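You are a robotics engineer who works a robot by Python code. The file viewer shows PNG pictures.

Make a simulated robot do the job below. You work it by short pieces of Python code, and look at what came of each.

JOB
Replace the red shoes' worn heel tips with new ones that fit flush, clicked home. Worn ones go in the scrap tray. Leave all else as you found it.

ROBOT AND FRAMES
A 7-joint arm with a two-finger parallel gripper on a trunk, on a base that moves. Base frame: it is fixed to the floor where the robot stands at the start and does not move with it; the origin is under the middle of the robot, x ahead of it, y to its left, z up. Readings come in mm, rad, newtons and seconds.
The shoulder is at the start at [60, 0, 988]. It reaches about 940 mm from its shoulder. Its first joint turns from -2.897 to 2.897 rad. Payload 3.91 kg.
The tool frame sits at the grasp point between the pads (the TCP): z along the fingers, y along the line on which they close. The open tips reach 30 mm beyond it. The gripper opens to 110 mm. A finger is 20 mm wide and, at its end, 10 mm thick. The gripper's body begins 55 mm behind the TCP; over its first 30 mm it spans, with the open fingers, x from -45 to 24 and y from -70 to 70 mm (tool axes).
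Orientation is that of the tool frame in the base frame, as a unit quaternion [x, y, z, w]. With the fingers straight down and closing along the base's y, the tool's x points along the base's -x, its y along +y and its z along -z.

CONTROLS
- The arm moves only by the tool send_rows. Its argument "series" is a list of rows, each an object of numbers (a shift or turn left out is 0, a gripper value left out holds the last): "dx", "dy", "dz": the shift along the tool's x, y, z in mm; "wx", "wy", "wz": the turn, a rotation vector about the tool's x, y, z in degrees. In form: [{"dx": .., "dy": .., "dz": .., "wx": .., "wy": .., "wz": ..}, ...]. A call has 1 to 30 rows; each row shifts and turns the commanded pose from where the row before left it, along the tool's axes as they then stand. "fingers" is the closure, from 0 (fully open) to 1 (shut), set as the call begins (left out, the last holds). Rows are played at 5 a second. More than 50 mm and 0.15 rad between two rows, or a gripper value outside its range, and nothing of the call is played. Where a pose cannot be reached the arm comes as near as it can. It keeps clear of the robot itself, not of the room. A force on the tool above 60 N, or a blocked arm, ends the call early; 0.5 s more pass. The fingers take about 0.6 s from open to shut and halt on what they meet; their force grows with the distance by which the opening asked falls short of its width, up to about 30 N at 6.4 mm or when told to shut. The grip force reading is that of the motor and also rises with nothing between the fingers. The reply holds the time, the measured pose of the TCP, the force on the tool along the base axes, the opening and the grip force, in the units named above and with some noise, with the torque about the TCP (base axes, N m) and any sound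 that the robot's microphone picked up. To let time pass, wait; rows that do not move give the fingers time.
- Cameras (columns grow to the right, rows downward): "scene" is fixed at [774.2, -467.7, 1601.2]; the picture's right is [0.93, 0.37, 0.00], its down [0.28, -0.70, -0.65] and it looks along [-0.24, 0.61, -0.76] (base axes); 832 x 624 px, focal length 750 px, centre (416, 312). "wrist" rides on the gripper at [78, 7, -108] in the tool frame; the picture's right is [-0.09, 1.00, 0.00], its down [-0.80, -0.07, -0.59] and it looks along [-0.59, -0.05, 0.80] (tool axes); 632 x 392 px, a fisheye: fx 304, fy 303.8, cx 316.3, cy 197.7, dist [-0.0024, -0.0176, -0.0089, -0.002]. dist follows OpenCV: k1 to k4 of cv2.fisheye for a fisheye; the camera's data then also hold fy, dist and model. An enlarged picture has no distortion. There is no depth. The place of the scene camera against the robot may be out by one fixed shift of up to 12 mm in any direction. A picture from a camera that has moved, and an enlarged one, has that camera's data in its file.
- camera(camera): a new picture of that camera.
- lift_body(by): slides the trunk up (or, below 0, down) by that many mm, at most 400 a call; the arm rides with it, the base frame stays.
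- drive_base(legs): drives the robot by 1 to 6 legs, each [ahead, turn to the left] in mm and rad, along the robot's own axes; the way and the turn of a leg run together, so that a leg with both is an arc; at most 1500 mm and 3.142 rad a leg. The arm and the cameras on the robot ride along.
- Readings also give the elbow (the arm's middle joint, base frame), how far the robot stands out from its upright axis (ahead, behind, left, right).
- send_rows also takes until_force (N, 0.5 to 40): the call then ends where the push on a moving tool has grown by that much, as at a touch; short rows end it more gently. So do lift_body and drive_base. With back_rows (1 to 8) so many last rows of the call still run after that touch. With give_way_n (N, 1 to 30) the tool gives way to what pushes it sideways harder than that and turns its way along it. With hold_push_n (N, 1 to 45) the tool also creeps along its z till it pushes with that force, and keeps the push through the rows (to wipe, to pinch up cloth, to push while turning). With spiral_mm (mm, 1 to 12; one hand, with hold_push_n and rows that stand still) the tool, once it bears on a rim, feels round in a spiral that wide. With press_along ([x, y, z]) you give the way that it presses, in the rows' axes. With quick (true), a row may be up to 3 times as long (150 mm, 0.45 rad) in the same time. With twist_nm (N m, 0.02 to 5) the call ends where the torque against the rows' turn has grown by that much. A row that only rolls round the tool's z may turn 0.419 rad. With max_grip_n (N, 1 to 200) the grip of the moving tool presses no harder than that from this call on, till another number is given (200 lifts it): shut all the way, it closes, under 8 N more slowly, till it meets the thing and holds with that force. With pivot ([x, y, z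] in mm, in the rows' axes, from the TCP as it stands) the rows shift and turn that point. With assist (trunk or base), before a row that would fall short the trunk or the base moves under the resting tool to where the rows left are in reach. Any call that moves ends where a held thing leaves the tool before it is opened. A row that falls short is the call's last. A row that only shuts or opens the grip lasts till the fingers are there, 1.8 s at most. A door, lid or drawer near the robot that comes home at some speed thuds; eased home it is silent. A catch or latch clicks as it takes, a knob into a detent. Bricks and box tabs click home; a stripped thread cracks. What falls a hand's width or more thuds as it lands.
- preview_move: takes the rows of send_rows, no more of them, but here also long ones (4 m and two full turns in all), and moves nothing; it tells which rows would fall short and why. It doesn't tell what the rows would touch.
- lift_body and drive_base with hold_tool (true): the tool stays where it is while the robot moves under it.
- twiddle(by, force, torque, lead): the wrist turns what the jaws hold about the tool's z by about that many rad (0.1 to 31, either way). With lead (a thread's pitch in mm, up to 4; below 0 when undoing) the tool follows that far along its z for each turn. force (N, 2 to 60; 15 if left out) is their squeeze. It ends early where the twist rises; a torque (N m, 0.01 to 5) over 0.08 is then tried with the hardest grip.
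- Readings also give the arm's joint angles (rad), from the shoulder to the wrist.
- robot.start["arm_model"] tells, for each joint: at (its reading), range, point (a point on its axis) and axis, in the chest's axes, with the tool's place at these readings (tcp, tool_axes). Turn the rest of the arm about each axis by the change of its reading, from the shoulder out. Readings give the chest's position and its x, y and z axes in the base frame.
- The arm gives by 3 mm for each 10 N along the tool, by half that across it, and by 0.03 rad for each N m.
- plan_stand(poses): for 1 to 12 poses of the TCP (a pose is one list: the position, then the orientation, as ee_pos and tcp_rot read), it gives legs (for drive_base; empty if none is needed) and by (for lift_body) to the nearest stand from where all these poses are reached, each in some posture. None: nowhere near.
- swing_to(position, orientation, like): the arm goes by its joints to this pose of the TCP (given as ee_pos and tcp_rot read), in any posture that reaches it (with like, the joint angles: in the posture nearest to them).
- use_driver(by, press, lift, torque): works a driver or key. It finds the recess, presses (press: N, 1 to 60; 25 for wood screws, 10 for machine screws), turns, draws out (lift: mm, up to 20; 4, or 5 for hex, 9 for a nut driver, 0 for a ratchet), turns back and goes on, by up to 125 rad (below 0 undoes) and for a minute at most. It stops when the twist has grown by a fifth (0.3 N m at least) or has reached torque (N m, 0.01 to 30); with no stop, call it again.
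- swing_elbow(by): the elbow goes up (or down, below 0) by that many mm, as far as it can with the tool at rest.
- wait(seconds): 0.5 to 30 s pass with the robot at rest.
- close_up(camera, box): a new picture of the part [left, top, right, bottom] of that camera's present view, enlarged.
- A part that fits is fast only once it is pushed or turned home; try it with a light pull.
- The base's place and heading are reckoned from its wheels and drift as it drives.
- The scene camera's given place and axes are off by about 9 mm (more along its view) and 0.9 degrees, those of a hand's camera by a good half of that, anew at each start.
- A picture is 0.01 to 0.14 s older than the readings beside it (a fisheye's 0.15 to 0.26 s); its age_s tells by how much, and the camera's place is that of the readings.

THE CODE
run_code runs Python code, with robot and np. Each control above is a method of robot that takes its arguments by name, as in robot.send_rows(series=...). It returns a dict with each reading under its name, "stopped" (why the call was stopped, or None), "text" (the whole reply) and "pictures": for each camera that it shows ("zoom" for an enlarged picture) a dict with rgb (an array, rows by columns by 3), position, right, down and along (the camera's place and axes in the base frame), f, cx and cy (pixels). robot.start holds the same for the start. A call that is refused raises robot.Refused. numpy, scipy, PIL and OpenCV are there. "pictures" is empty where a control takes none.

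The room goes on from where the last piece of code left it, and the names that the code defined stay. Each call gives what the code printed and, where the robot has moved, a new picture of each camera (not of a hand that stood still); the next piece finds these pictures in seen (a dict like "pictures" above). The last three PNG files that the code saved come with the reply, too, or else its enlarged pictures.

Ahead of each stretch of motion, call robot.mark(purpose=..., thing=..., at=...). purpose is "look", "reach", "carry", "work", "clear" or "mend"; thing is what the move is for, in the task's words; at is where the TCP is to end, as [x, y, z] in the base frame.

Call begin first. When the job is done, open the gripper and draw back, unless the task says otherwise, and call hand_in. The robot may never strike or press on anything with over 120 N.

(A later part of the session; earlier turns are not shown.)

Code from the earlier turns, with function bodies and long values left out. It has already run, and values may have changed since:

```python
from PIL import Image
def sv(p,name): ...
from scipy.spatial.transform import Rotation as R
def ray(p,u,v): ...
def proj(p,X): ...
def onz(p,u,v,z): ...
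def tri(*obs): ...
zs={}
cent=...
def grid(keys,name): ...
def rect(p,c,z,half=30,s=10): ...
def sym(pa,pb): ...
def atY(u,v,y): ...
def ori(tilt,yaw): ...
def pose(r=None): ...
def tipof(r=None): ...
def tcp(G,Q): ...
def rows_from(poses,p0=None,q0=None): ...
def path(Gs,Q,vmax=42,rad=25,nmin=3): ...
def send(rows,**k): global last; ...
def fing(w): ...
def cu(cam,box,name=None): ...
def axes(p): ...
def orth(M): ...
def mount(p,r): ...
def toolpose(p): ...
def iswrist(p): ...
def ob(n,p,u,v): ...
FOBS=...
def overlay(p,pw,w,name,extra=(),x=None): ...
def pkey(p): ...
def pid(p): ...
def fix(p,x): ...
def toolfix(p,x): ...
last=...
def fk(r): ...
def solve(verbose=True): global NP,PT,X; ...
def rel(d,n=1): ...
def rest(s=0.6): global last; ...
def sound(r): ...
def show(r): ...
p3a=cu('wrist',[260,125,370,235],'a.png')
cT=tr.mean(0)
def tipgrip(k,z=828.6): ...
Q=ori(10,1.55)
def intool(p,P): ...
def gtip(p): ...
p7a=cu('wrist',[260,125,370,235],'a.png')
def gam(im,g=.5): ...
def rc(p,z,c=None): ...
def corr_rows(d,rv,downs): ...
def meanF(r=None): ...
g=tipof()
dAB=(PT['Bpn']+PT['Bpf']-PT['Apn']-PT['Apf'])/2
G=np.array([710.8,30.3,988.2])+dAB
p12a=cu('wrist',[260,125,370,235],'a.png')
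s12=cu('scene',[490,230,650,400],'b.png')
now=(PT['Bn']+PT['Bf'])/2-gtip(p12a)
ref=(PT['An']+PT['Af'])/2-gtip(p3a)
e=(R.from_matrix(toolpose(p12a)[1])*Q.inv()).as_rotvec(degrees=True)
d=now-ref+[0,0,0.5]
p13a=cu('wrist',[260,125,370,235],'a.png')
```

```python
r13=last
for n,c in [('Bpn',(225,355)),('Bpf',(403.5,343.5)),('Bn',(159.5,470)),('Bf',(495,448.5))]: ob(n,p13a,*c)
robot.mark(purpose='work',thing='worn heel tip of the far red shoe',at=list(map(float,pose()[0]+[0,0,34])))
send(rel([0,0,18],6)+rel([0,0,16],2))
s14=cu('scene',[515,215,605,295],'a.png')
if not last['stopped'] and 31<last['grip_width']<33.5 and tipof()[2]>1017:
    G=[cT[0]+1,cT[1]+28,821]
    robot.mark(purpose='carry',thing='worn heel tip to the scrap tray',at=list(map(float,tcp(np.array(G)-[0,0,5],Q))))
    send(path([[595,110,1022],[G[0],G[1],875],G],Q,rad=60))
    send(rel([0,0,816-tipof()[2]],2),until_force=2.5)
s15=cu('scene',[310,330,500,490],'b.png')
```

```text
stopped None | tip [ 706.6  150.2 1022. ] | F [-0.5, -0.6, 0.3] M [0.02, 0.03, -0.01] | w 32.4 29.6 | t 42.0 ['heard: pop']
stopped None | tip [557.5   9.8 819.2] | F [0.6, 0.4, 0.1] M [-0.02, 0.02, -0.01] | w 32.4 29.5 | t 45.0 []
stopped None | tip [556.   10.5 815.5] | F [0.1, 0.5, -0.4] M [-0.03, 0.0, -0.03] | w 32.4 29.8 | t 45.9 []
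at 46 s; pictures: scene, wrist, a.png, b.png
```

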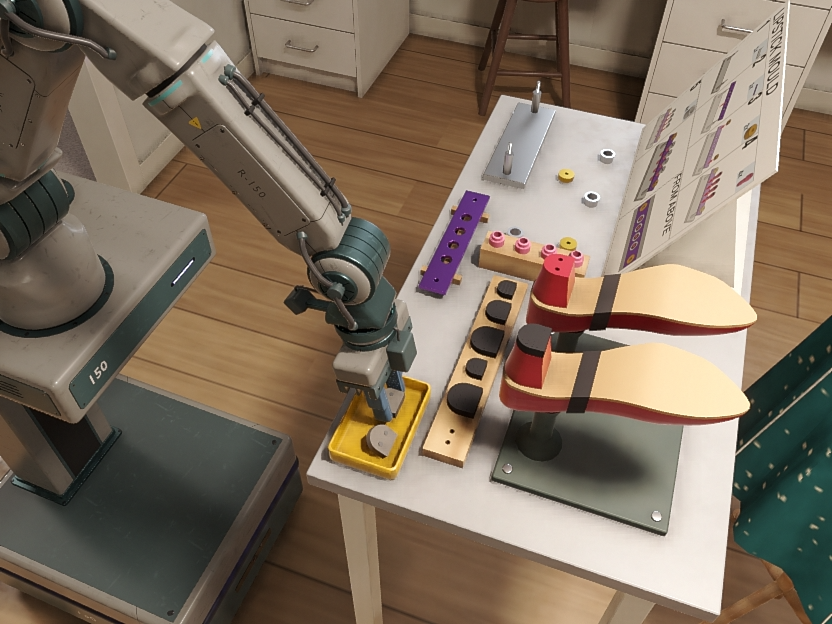

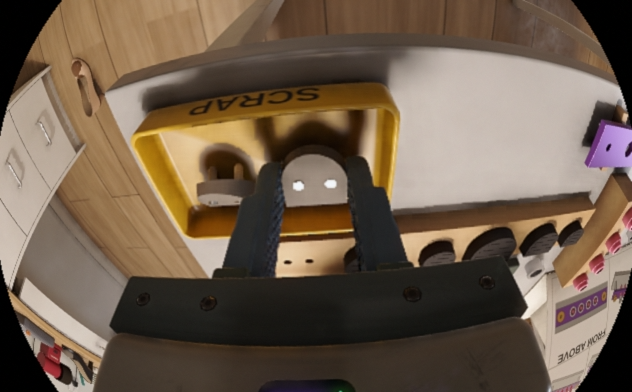

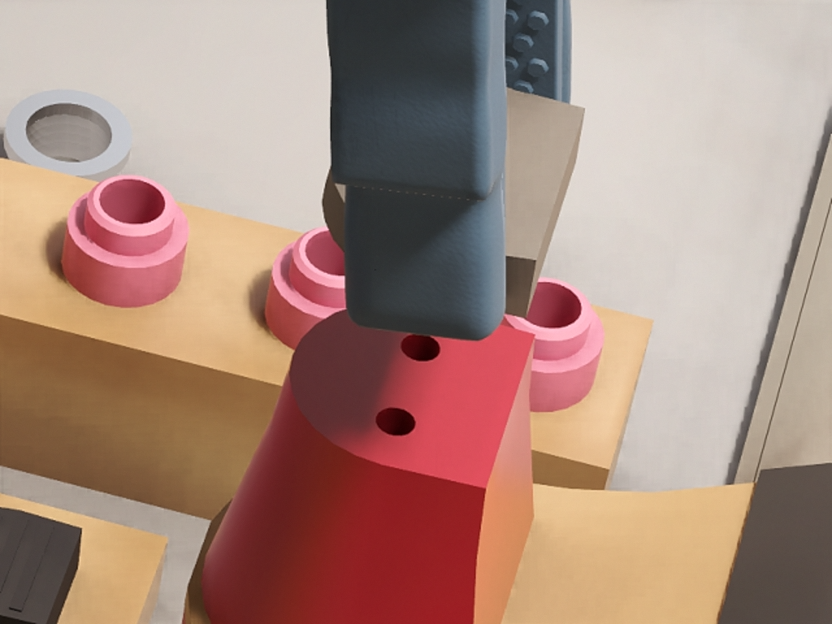

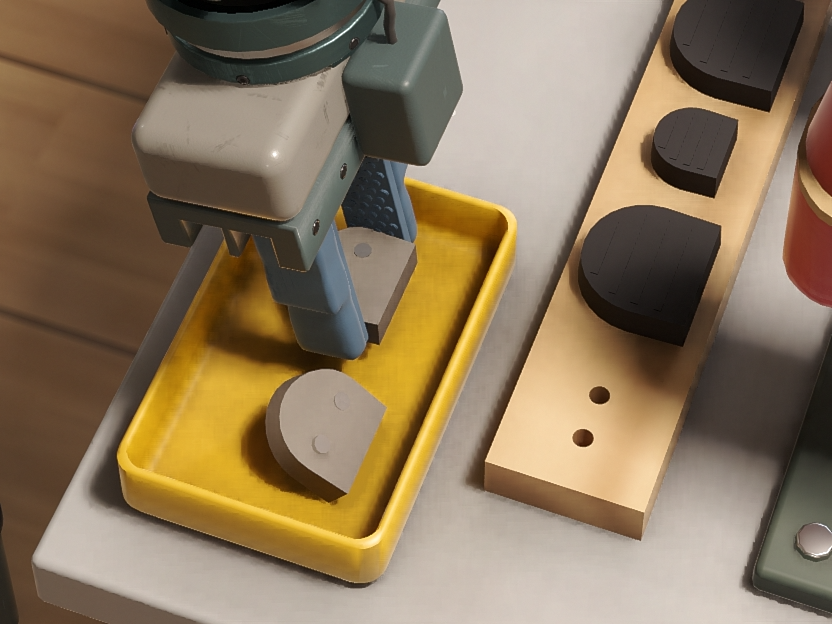

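```python
s=solve(False)
g5=tipgrip('t5',827.8);print(g5)
robot.mark(purpose='clear',thing='worn heel tip in the scrap tray',at=list(map(float,pose()[0])))
send([{}],fingers=fing(37.5))
G=g5+[0,-0.4,9]
robot.mark(purpose='reach',thing='new heel tip for the far red shoe',at=list(map(float,tcp(G,Q))))
g=tipof()
send(path([[g[0],g[1],866],[G[0]-2,G[1]-4,866],G],Q,vmax=32,rad=22))
rest(0.8)
p16a=cu('wrist',[240,100,420,250],'a.png')
s16=cu('scene',[460,260,550,340],'b.png')
```

```text
t5 [648.552 184.037 827.8  ] [647.7   215.982 827.8  ] 1.5273430081759702
[635.43  199.671 827.8  ]
stopped None | tip [556.   10.5 815.4] | F [0.3, 0.5, -0.6] M [0.05, 0.0, 0.03] | w 37.2 0.0 | t 46.9 ['mean force: [-0.05, 0.02, 0.24]']
stopped None | tip [637.5 198.5 836.9] | F [-0.3, -0.1, -0.1] M [0.0, -0.03, -0.01] | w 37.2 0.0 | t 50.0 []
stopped None | tip [637.5 198.6 836.9] | F [0.2, 1.4, -0.2] M [0.02, 0.03, 0.02] | w 37.2 0.1 | t 50.8 ['mean force: [-0.1, -0.12, 0.26]']
at 51 s; pictures: scene, wrist, a.png, b.png
```

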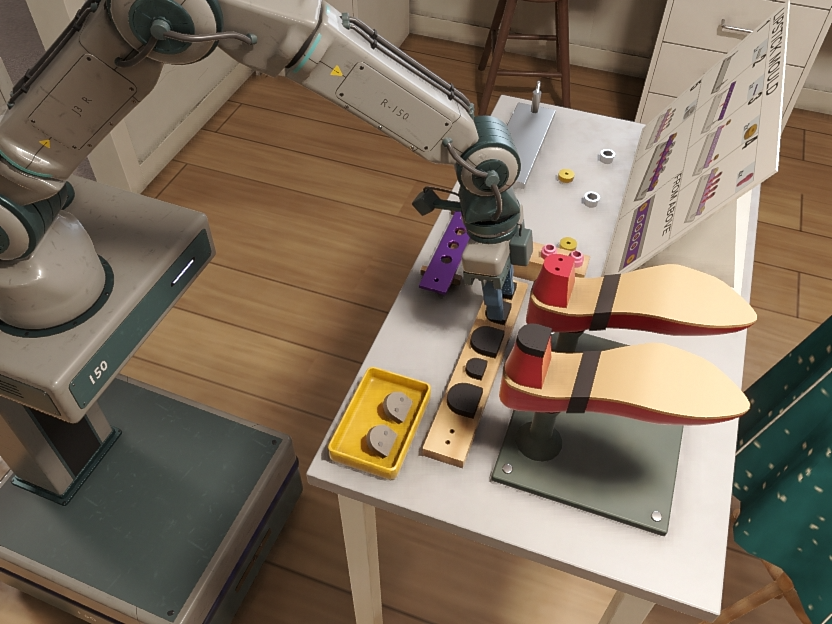

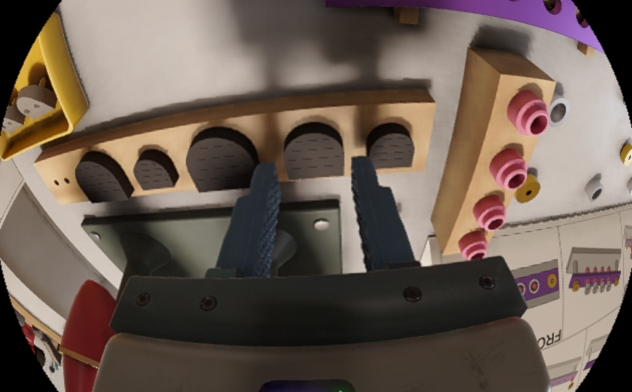

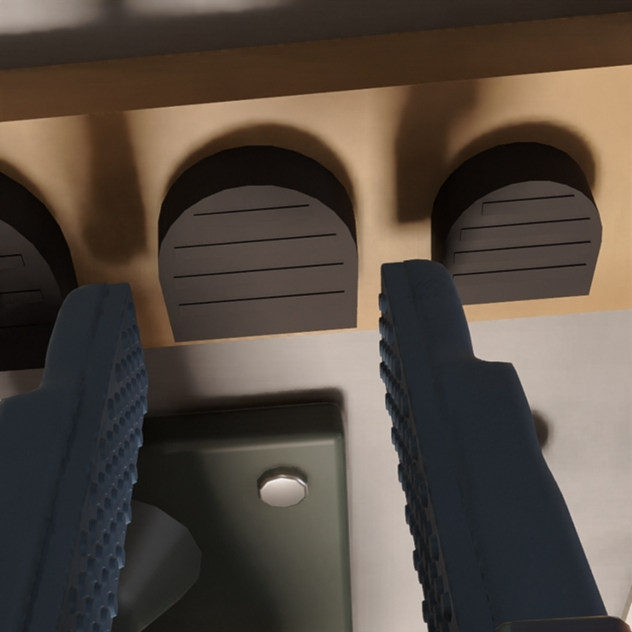

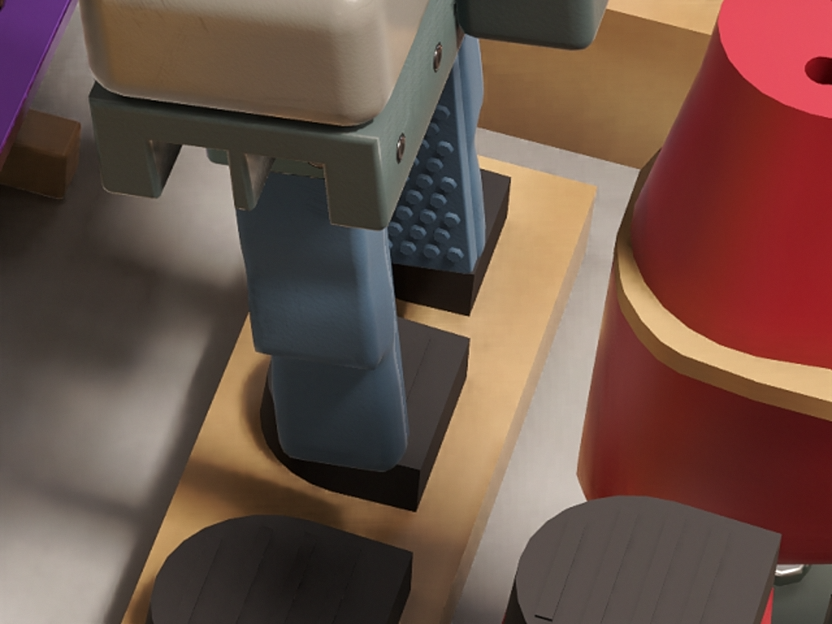

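```python
r16=last
ob('t5n',p16a,174,342);ob('t5f',p16a,356.5,327.5);ob('t6f',p16a,589,294)
ob('t1n',p7a,163.5,459);ob('t1f',p7a,494,432)
FOBS.append((s16,p16a,-1,18.6,472,272))
s=solve(False);print(np.abs(s.fun).max(),s.fun[-2:])
now=(PT['t5n']+PT['t5f'])/2-gtip(p16a);ref=(PT['t1n']+PT['t1f'])/2-gtip(p7a)
e=(R.from_matrix(toolpose(p16a)[1])*Q.inv()).as_rotvec(degrees=True)
print(now,ref,now-ref,e,gtip(p16a)-tipof())
for n in ('t5n','t5f','t6n','t6f'): print(n,PT[n],intool(p16a,PT[n]))
```

```text
2.851339929401198 [-0.024  0.6  ]
[ 11.345   0.429 -10.229] [12.671  0.379  7.342] [ -1.327   0.051 -17.571] [ 0.277 -0.167 -0.108] [-0.763  0.273  0.45 ]
t5n [648.449 183.311 827.108] [ -9.388 -15.901  41.978]
t5f [647.629 215.287 827.066] [-9.337 16.085 42.176]
t6n [644.011 229.747 827.157] [-6.138 30.632 41.583]
t6f [643.246 254.876 826.842] [-5.929 55.77  41.995]
at 51 s; pictures: none, as the robot has not moved
```

```python
robot.mark(purpose='reach',thing='new heel tip for the far red shoe',at=list(map(float,pose()[0]+[-1.2,0.1,-17.5])))
send(corr_rows([-1.2,0.1],-e,[3,7,11,14.5,17.5]),until_force=4)
if not last['stopped']:
    send([{}],fingers=1.0)
rest()
p17a=cu('wrist',[260,125,370,235],'a.png')
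s17=cu('scene',[460,260,550,340],'b.png')
```

```text
stopped None | tip [635.7 198.4 820.5] | F [0.1, 0.2, 0.7] M [-0.03, -0.04, -0.04] | w 37.2 0.0 | t 52.1 []
stopped None | tip [635.7 198.7 820.5] | F [0.7, 0.0, -0.1] M [0.02, -0.01, 0.02] | w 31.8 29.9 | t 52.7 ['mean force: [0.15, 0.2, 0.34]']
stopped None | tip [635.7 198.7 820.5] | F [0.1, 0.3, 0.9] M [0.01, 0.01, 0.02] | w 31.8 30.2 | t 53.3 ['mean force: [-0.11, 0.15, 0.13]']
at 53 s; pictures: scene, wrist, a.png, b.png
```

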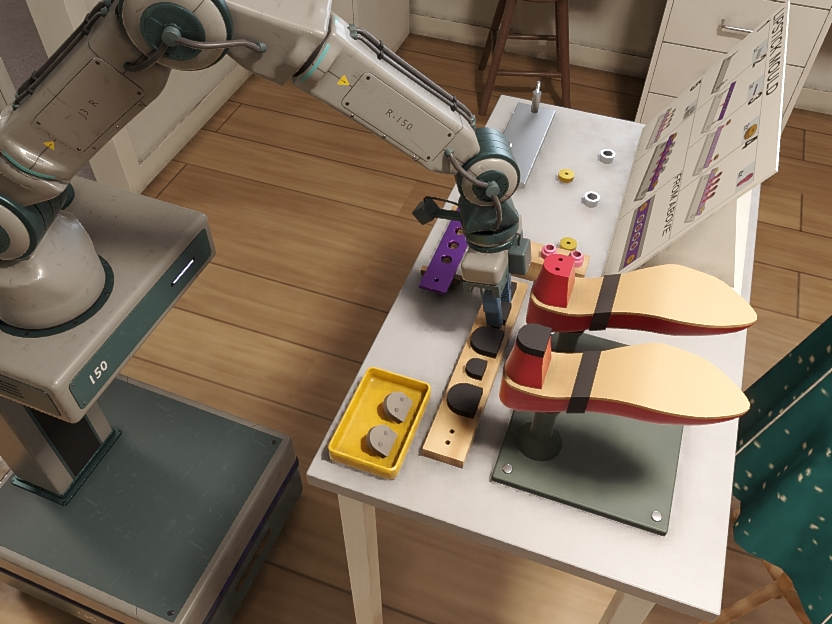

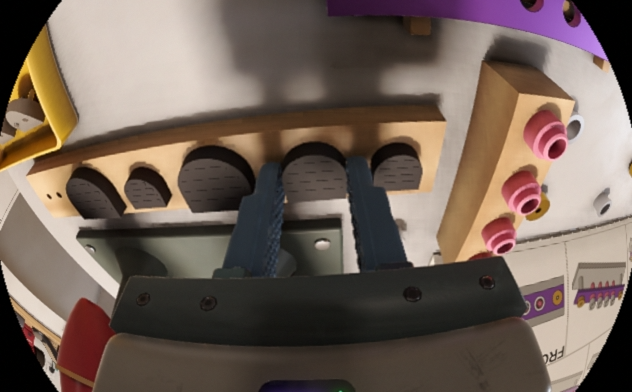

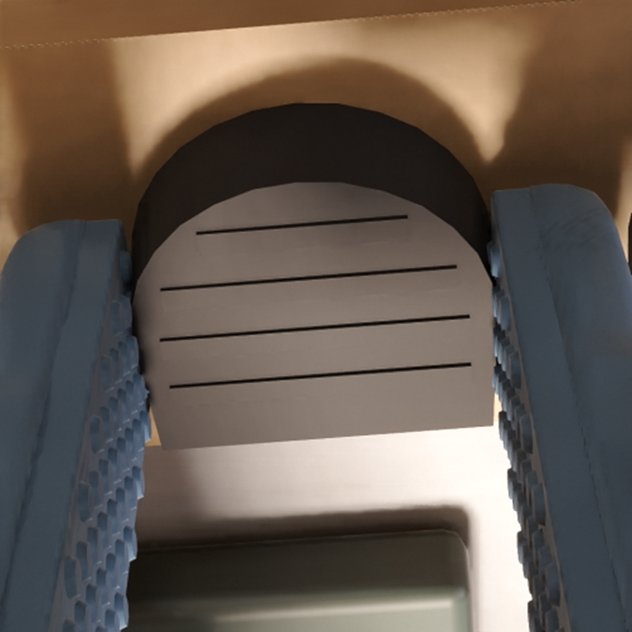

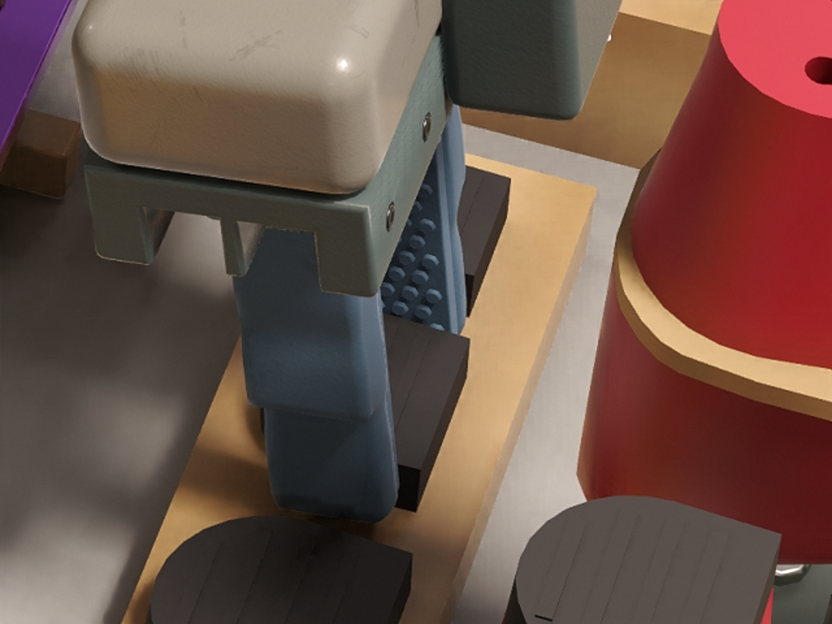

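```python
r17=last;g=tipof()
ob('t5n',p17a,161.5,449);ob('t5f',p17a,492,425)
G=np.array([707.3,150.0,1003.5])
robot.mark(purpose='carry',thing='new heel tip to the far red shoe',at=list(map(float,tcp(G,Q))))
send(path([[g[0],g[1],885],[637,178,1022],[G[0],G[1],1022],G],Q,vmax=36,rad=40))
rest(0.8)
p18a=cu('wrist',[260,110,370,220],'a.png')
s18=cu('scene',[525,225,595,288],'b.png')
```

```text
stopped None | tip [ 707.4  149.1 1004.2] | F [0.3, 0.1, 0.0] M [0.01, 0.0, -0.01] | w 31.8 29.7 | t 56.1 []
stopped None | tip [ 707.2  149.1 1004.4] | F [-0.2, 0.9, -0.2] M [0.02, -0.01, 0.0] | w 31.8 30.1 | t 56.9 ['mean force: [-0.18, -0.03, 0.27]']
at 57 s; pictures: scene, wrist, a.png, b.png
```

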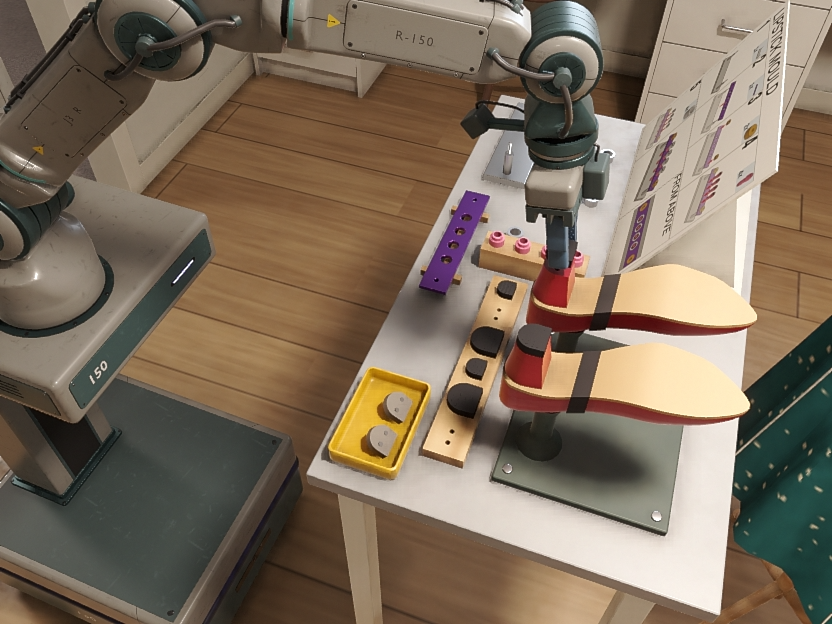

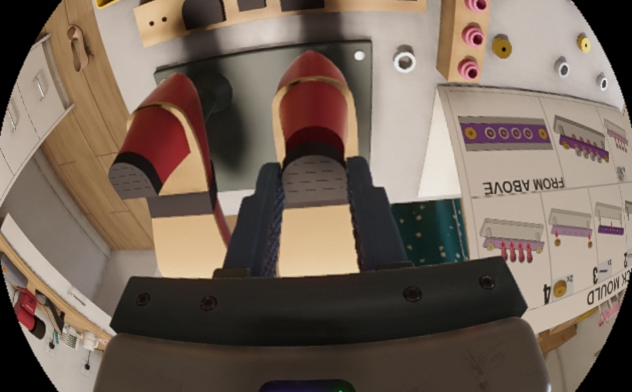

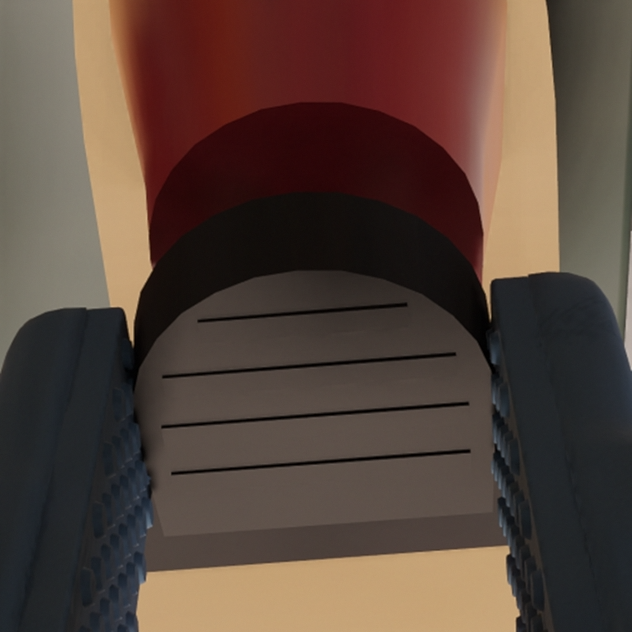

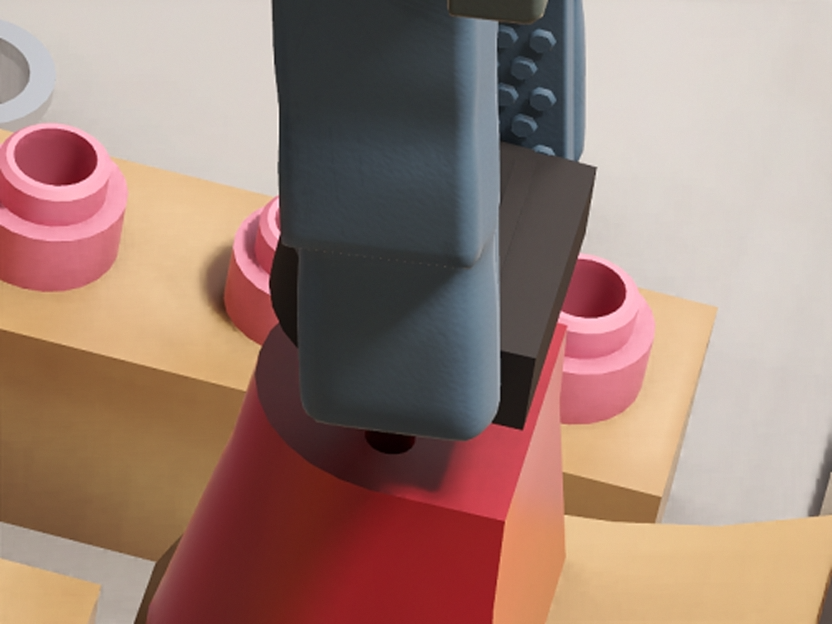

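```python
r18=last
ob('Mn',s18,534,358);ob('Mn',p18a,163,536);ob('Mf',s18,597,168);ob('Mf',p18a,491,511.5)
s=solve(False)
for n in ('Mn','Mf','Bn','Bf'): print(n,PT[n])
d=(PT['Bn']+PT['Bf']-PT['Mn']-PT['Mf'])/2;print(d)
for p,r_ in [(p13a,r13),(p17a,r17),(p18a,r18)]:
    print((R.from_matrix(toolpose(p)[1])*Q.inv()).as_rotvec(degrees=True),(pose(r_)[1]*Q.inv()).as_rotvec(degrees=True))
cB=(PT['Bpn']+PT['Bpf'])/2;zn=(PT['Mn'][2]+PT['Mf'][2])/2;zh=cB[2]-11
Image.fromarray(np.vstack([np.hstack([rc(p13a,zh,cB),rc(p18a,zh,cB),rc(p18a,zn,cB)]),np.hstack([rc(s14,zh,cB),rc(s18,zh,cB),rc(s18,zn,cB)])])).save('a.png')
```

```text
Mn [ 719.646  133.963 1010.976]
Mf [ 718.833  165.701 1010.908]
Bn [719.934 134.547 996.111]
Bf [719.168 166.539 995.948]
[  0.311   0.711 -14.913]
[0.112 0.313 0.397] [0.166 0.475 0.422]
[-0.267  0.149 -0.244] [-0.236  0.127 -0.19 ]
[ 0.113  0.073 -0.02 ] [ 0.211  0.133 -0.036]
at 57 s; pictures: a.png
```

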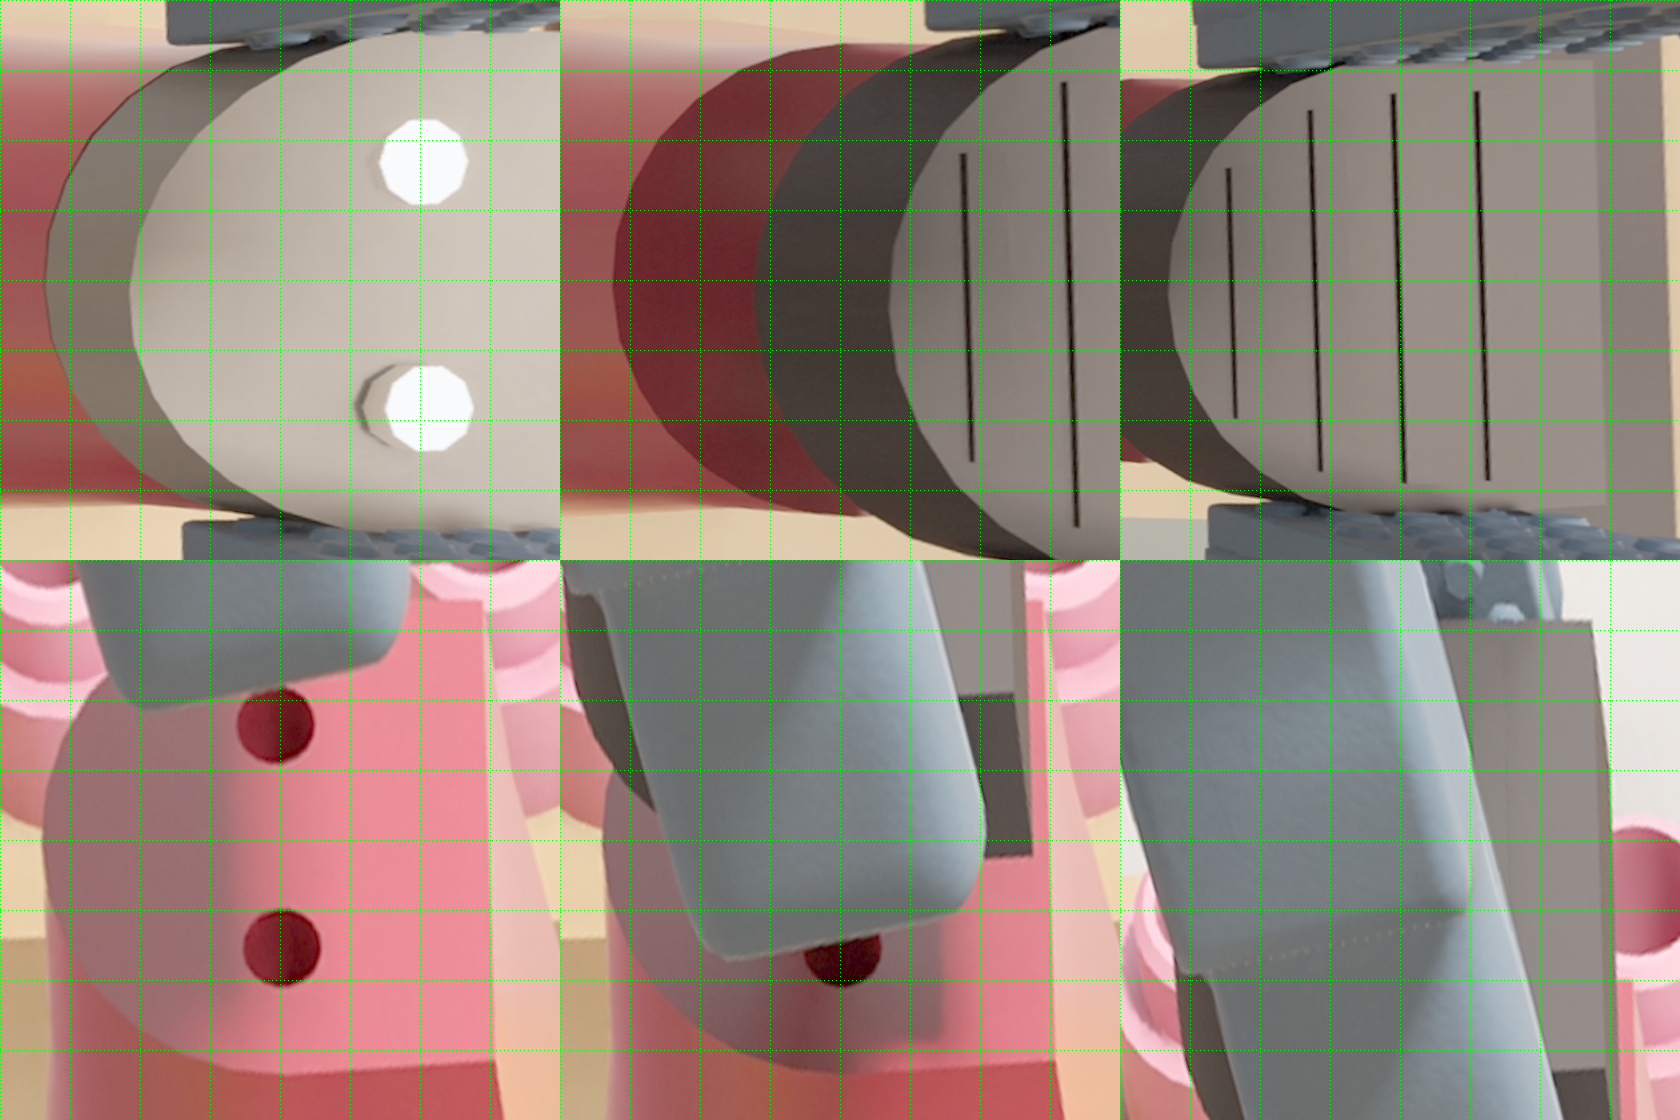

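```python
z0=tipof()[2]
robot.mark(purpose='work',thing='press the new heel tip home on the far shoe',at=list(map(float,pose()[0]+[0.35,0.7,-15.5])))
send(corr_rows([0.35,0.7],[-0.2,0,-0.1],[2,4,5.5,7,8.5,10,11.5]),until_force=6)
print(z0-tipof()[2])
if z0-tipof()[2]>8:
    dn=[float(v) for v in pose()[1].inv().apply([0,0,-1])]
    send([{}]*6,hold_push_n=30,press_along=dn)
p19a=cu('wrist',[260,110,370,220],'a.png')
s19=cu('scene',[525,225,595,288],'b.png')
```

```text
stopped stopped in row 7: the force on the tool changed by as much as was asked; the commanded pose now lies on the row's line, as far along as the tool got | tip [708.2 150.2 994.2] | F [-1.1, 0.6, -1.2] M [0.02, 0.01, 0.0] | w 31.8 30.3 | t 59.1 ["stopped in row 7: the force on the tool changed by as much as was asked; the commanded pose now lies on the row's line, as far along as the tool got"]
10.210179049985754
stopped None | tip [708.  151.2 988.5] | F [1.6, 0.2, 28.6] M [-0.02, -0.12, 0.02] | w 31.8 29.6 | t 60.5 ['mean force: [0.7, 0.12, 16.91]', 'heard: snap']
at 61 s; pictures: scene, wrist, a.png, b.png
```

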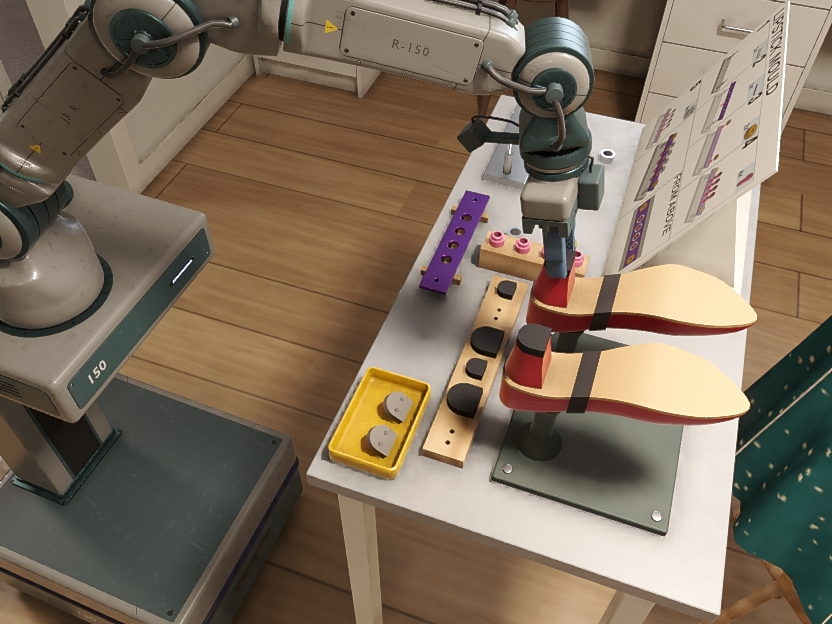

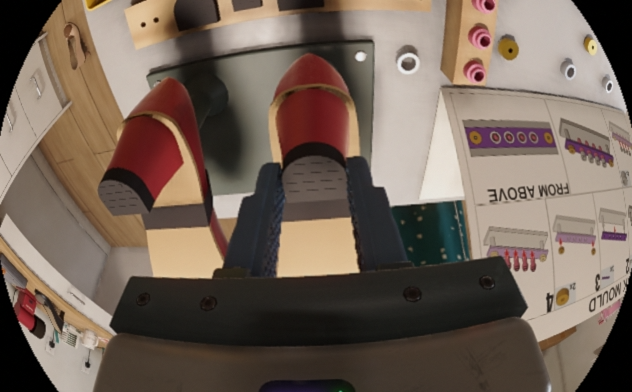

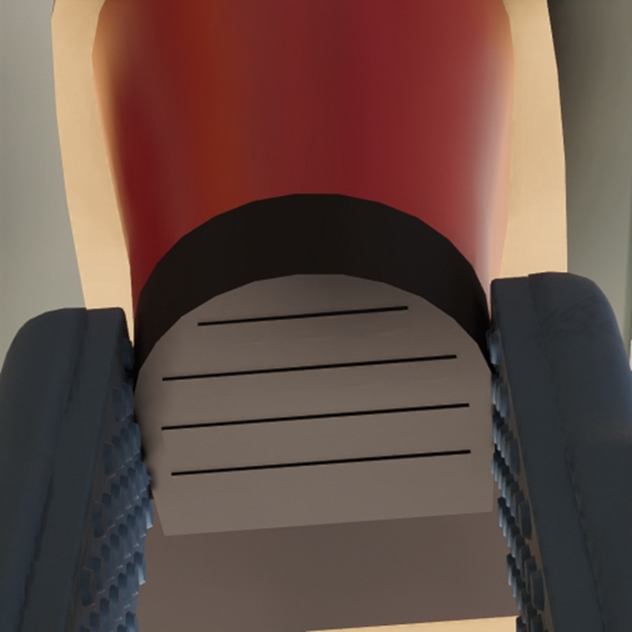

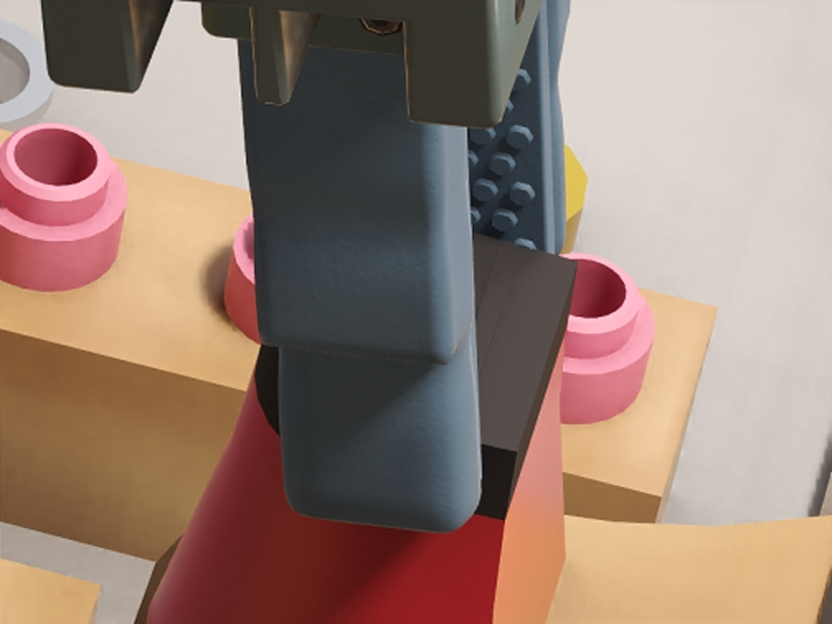

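```python
robot.mark(purpose='work',thing='light pull on the new heel tip of the far shoe',at=list(map(float,pose()[0])))
send(rel([-0.7,0,17],4)+[{},{},{}])
f1=meanF()[2]
if f1>-3.5:
    send(rel([0,0,min(4,max(f1,0)/1.8+(min(f1,0)+5)/2.8)],1)+[{},{},{}])
s20=cu('scene',[525,225,595,288],'b.png')
```

```text
stopped None | tip [708.2 151.4 988.4] | F [2.6, 0.0, 0.2] M [0.07, -0.15, 0.01] | w 31.8 30.0 | t 62.0 ['mean force: [1.94, 0.29, -0.08]']
stopped None | tip [707.7 150.3 989.6] | F [-1.4, -1.0, -3.4] M [0.05, -0.01, 0.0] | w 31.8 30.4 | t 62.9 ['mean force: [-0.94, -0.37, -2.26]']
at 63 s; pictures: scene, wrist, b.png
```

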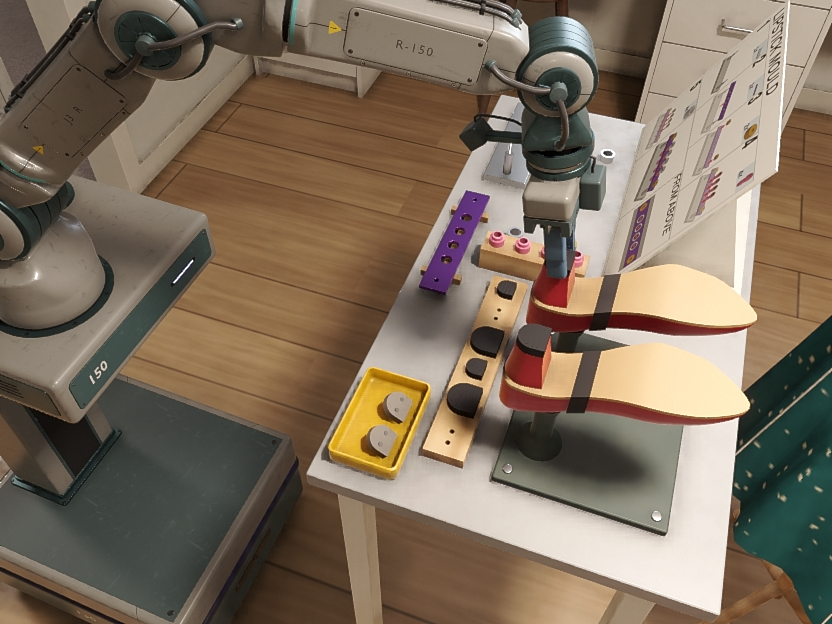

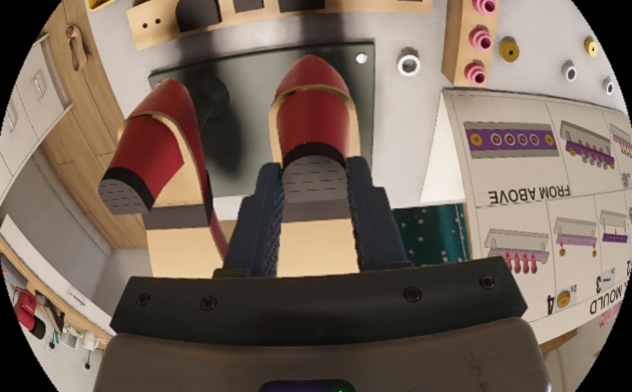

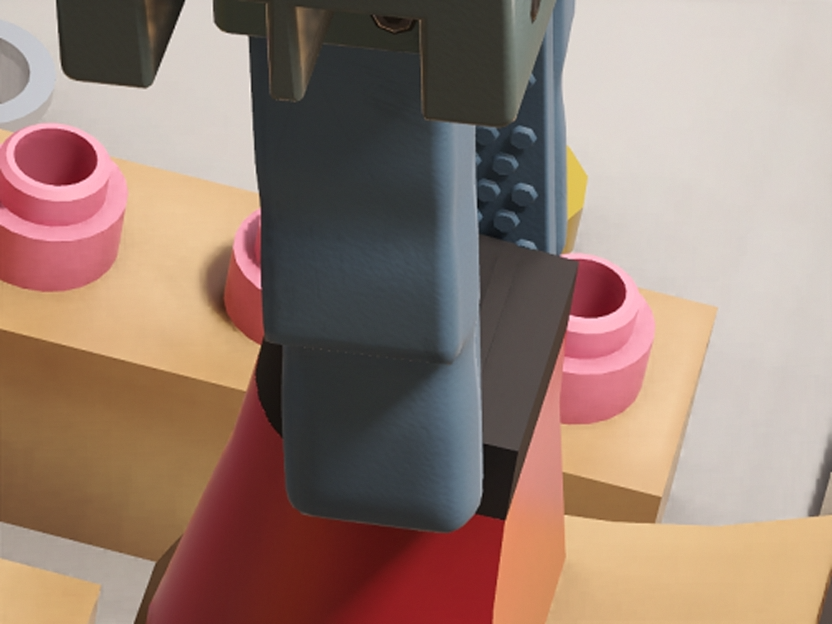

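```python
send(rel([0,0,1.4],1)+[{},{},{}])
if meanF()[2]<-3.5 and 'pop' not in last['text']:
    G=np.array([600,125,1060.])
    robot.mark(purpose='clear',thing='new heel tip on the far red shoe',at=list(map(float,tcp(G,Q))))
    send([{}],fingers=fing(50))
    g=tipof()
    send(path([[g[0]-2,g[1],1040],G],Q,vmax=30,rad=25),fingers=0.0)
    rest()
fa=cu('scene',[490,235,610,390],'a.png')
fb=cu('scene',[310,60,690,500],'b.png')
fc=cu('wrist',[150,150,380,290],'c.png')
```

```text
stopped None | tip [707.7 150.3 989.6] | F [0.2, 0.9, -7.7] M [0.05, -0.07, 0.0] | w 31.8 29.7 | t 63.8 ['mean force: [0.82, -0.17, -7.11]']
stopped None | tip [706.5 150.5 990. ] | F [0.5, -0.4, -0.7] M [0.0, 0.01, 0.04] | w 49.8 0.0 | t 65.4 ['mean force: [0.57, 0.35, -0.81]']
stopped None | tip [ 600.6  123.6 1061.4] | F [0.6, -0.2, -1.0] M [0.02, 0.0, 0.03] | w 110.2 0.0 | t 67.5 []
stopped None | tip [ 600.8  123.8 1061.4] | F [0.0, 0.6, -0.2] M [-0.02, 0.01, -0.01] | w 110.2 0.0 | t 68.1 ['mean force: [0.16, 0.19, 0.13]']
at 68 s; pictures: scene, wrist, a.png, b.png, c.png
```

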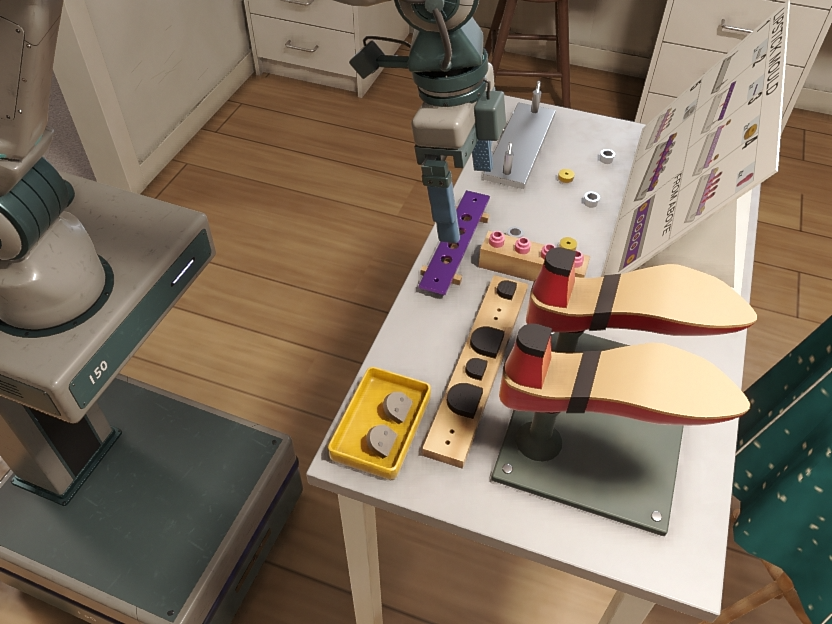

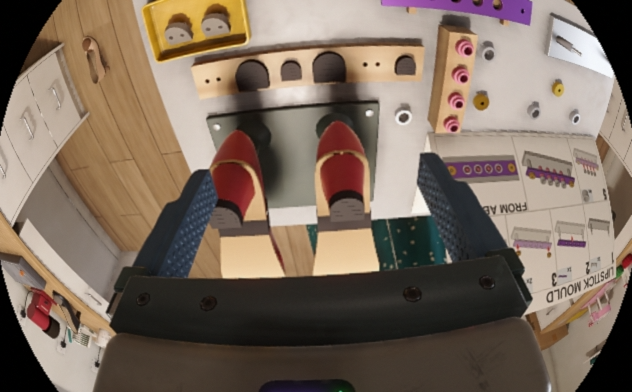

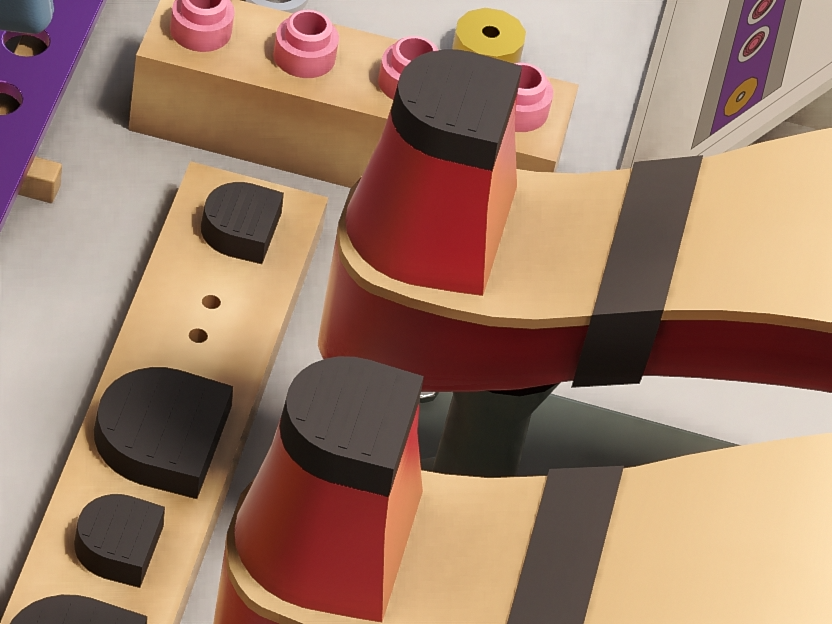

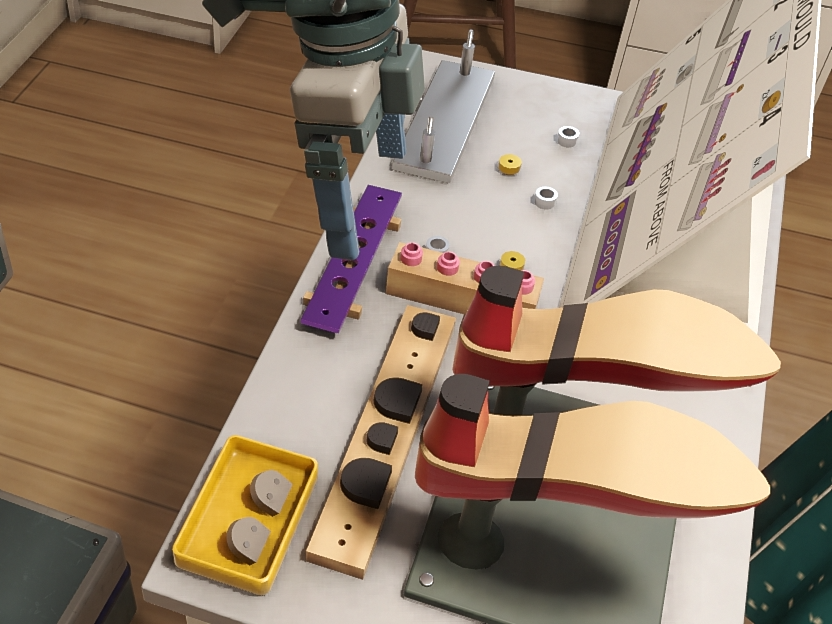

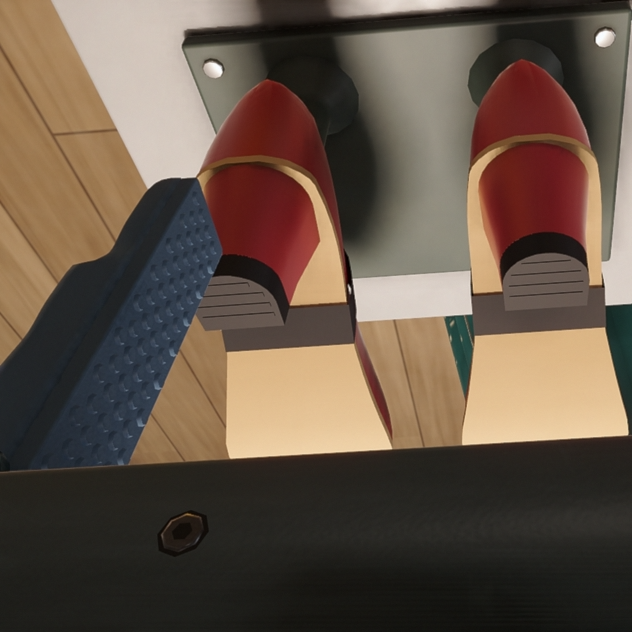

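```python
ims=[]
for k in 'AB':
    u,v=cent[k];p=cu('scene',[u-32,v-24,u+32,v+24]);ims.append(np.hstack([zs[k]['rgb'],gam(p['rgb'],.7)]))
Image.fromarray(np.vstack(ims)).save('a.png')
```

```text
at 68 s; pictures: a.png
```

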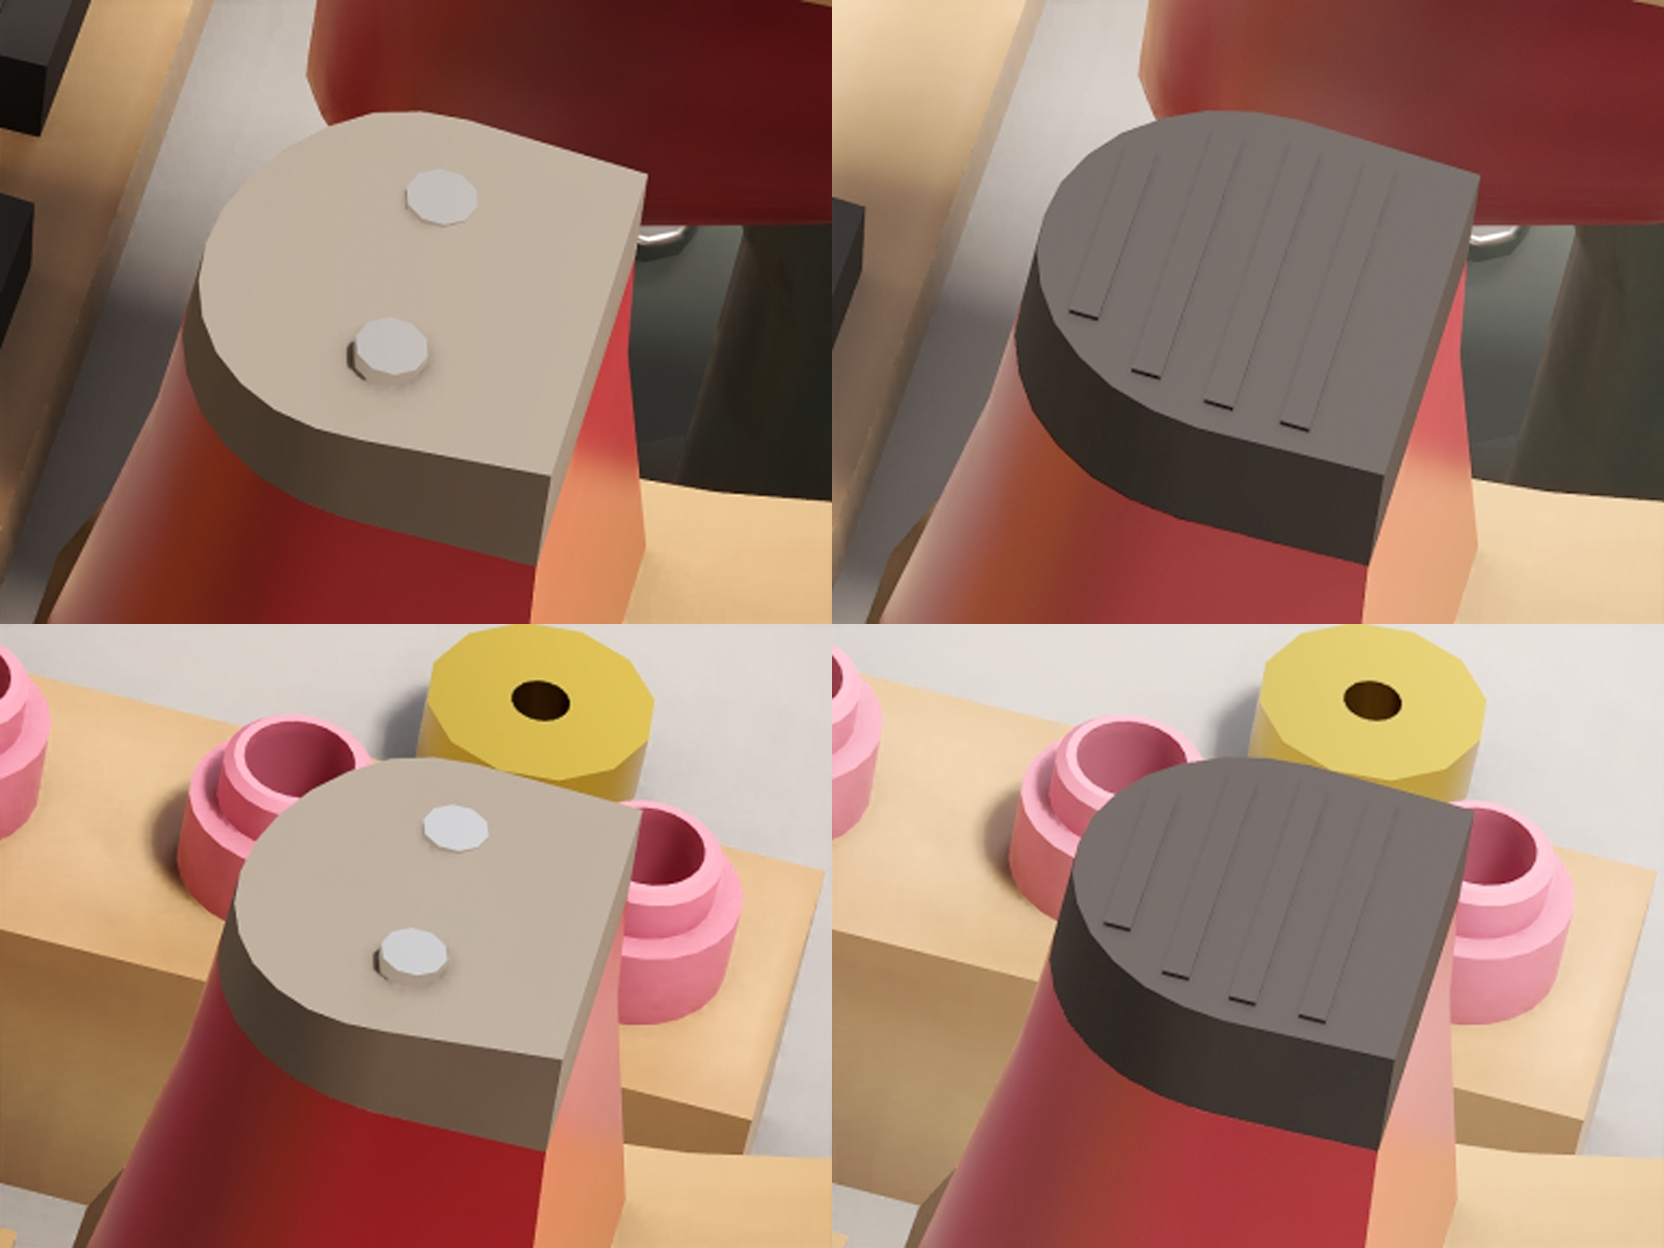

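Request:
hand_in()

```text
Handed in.
```

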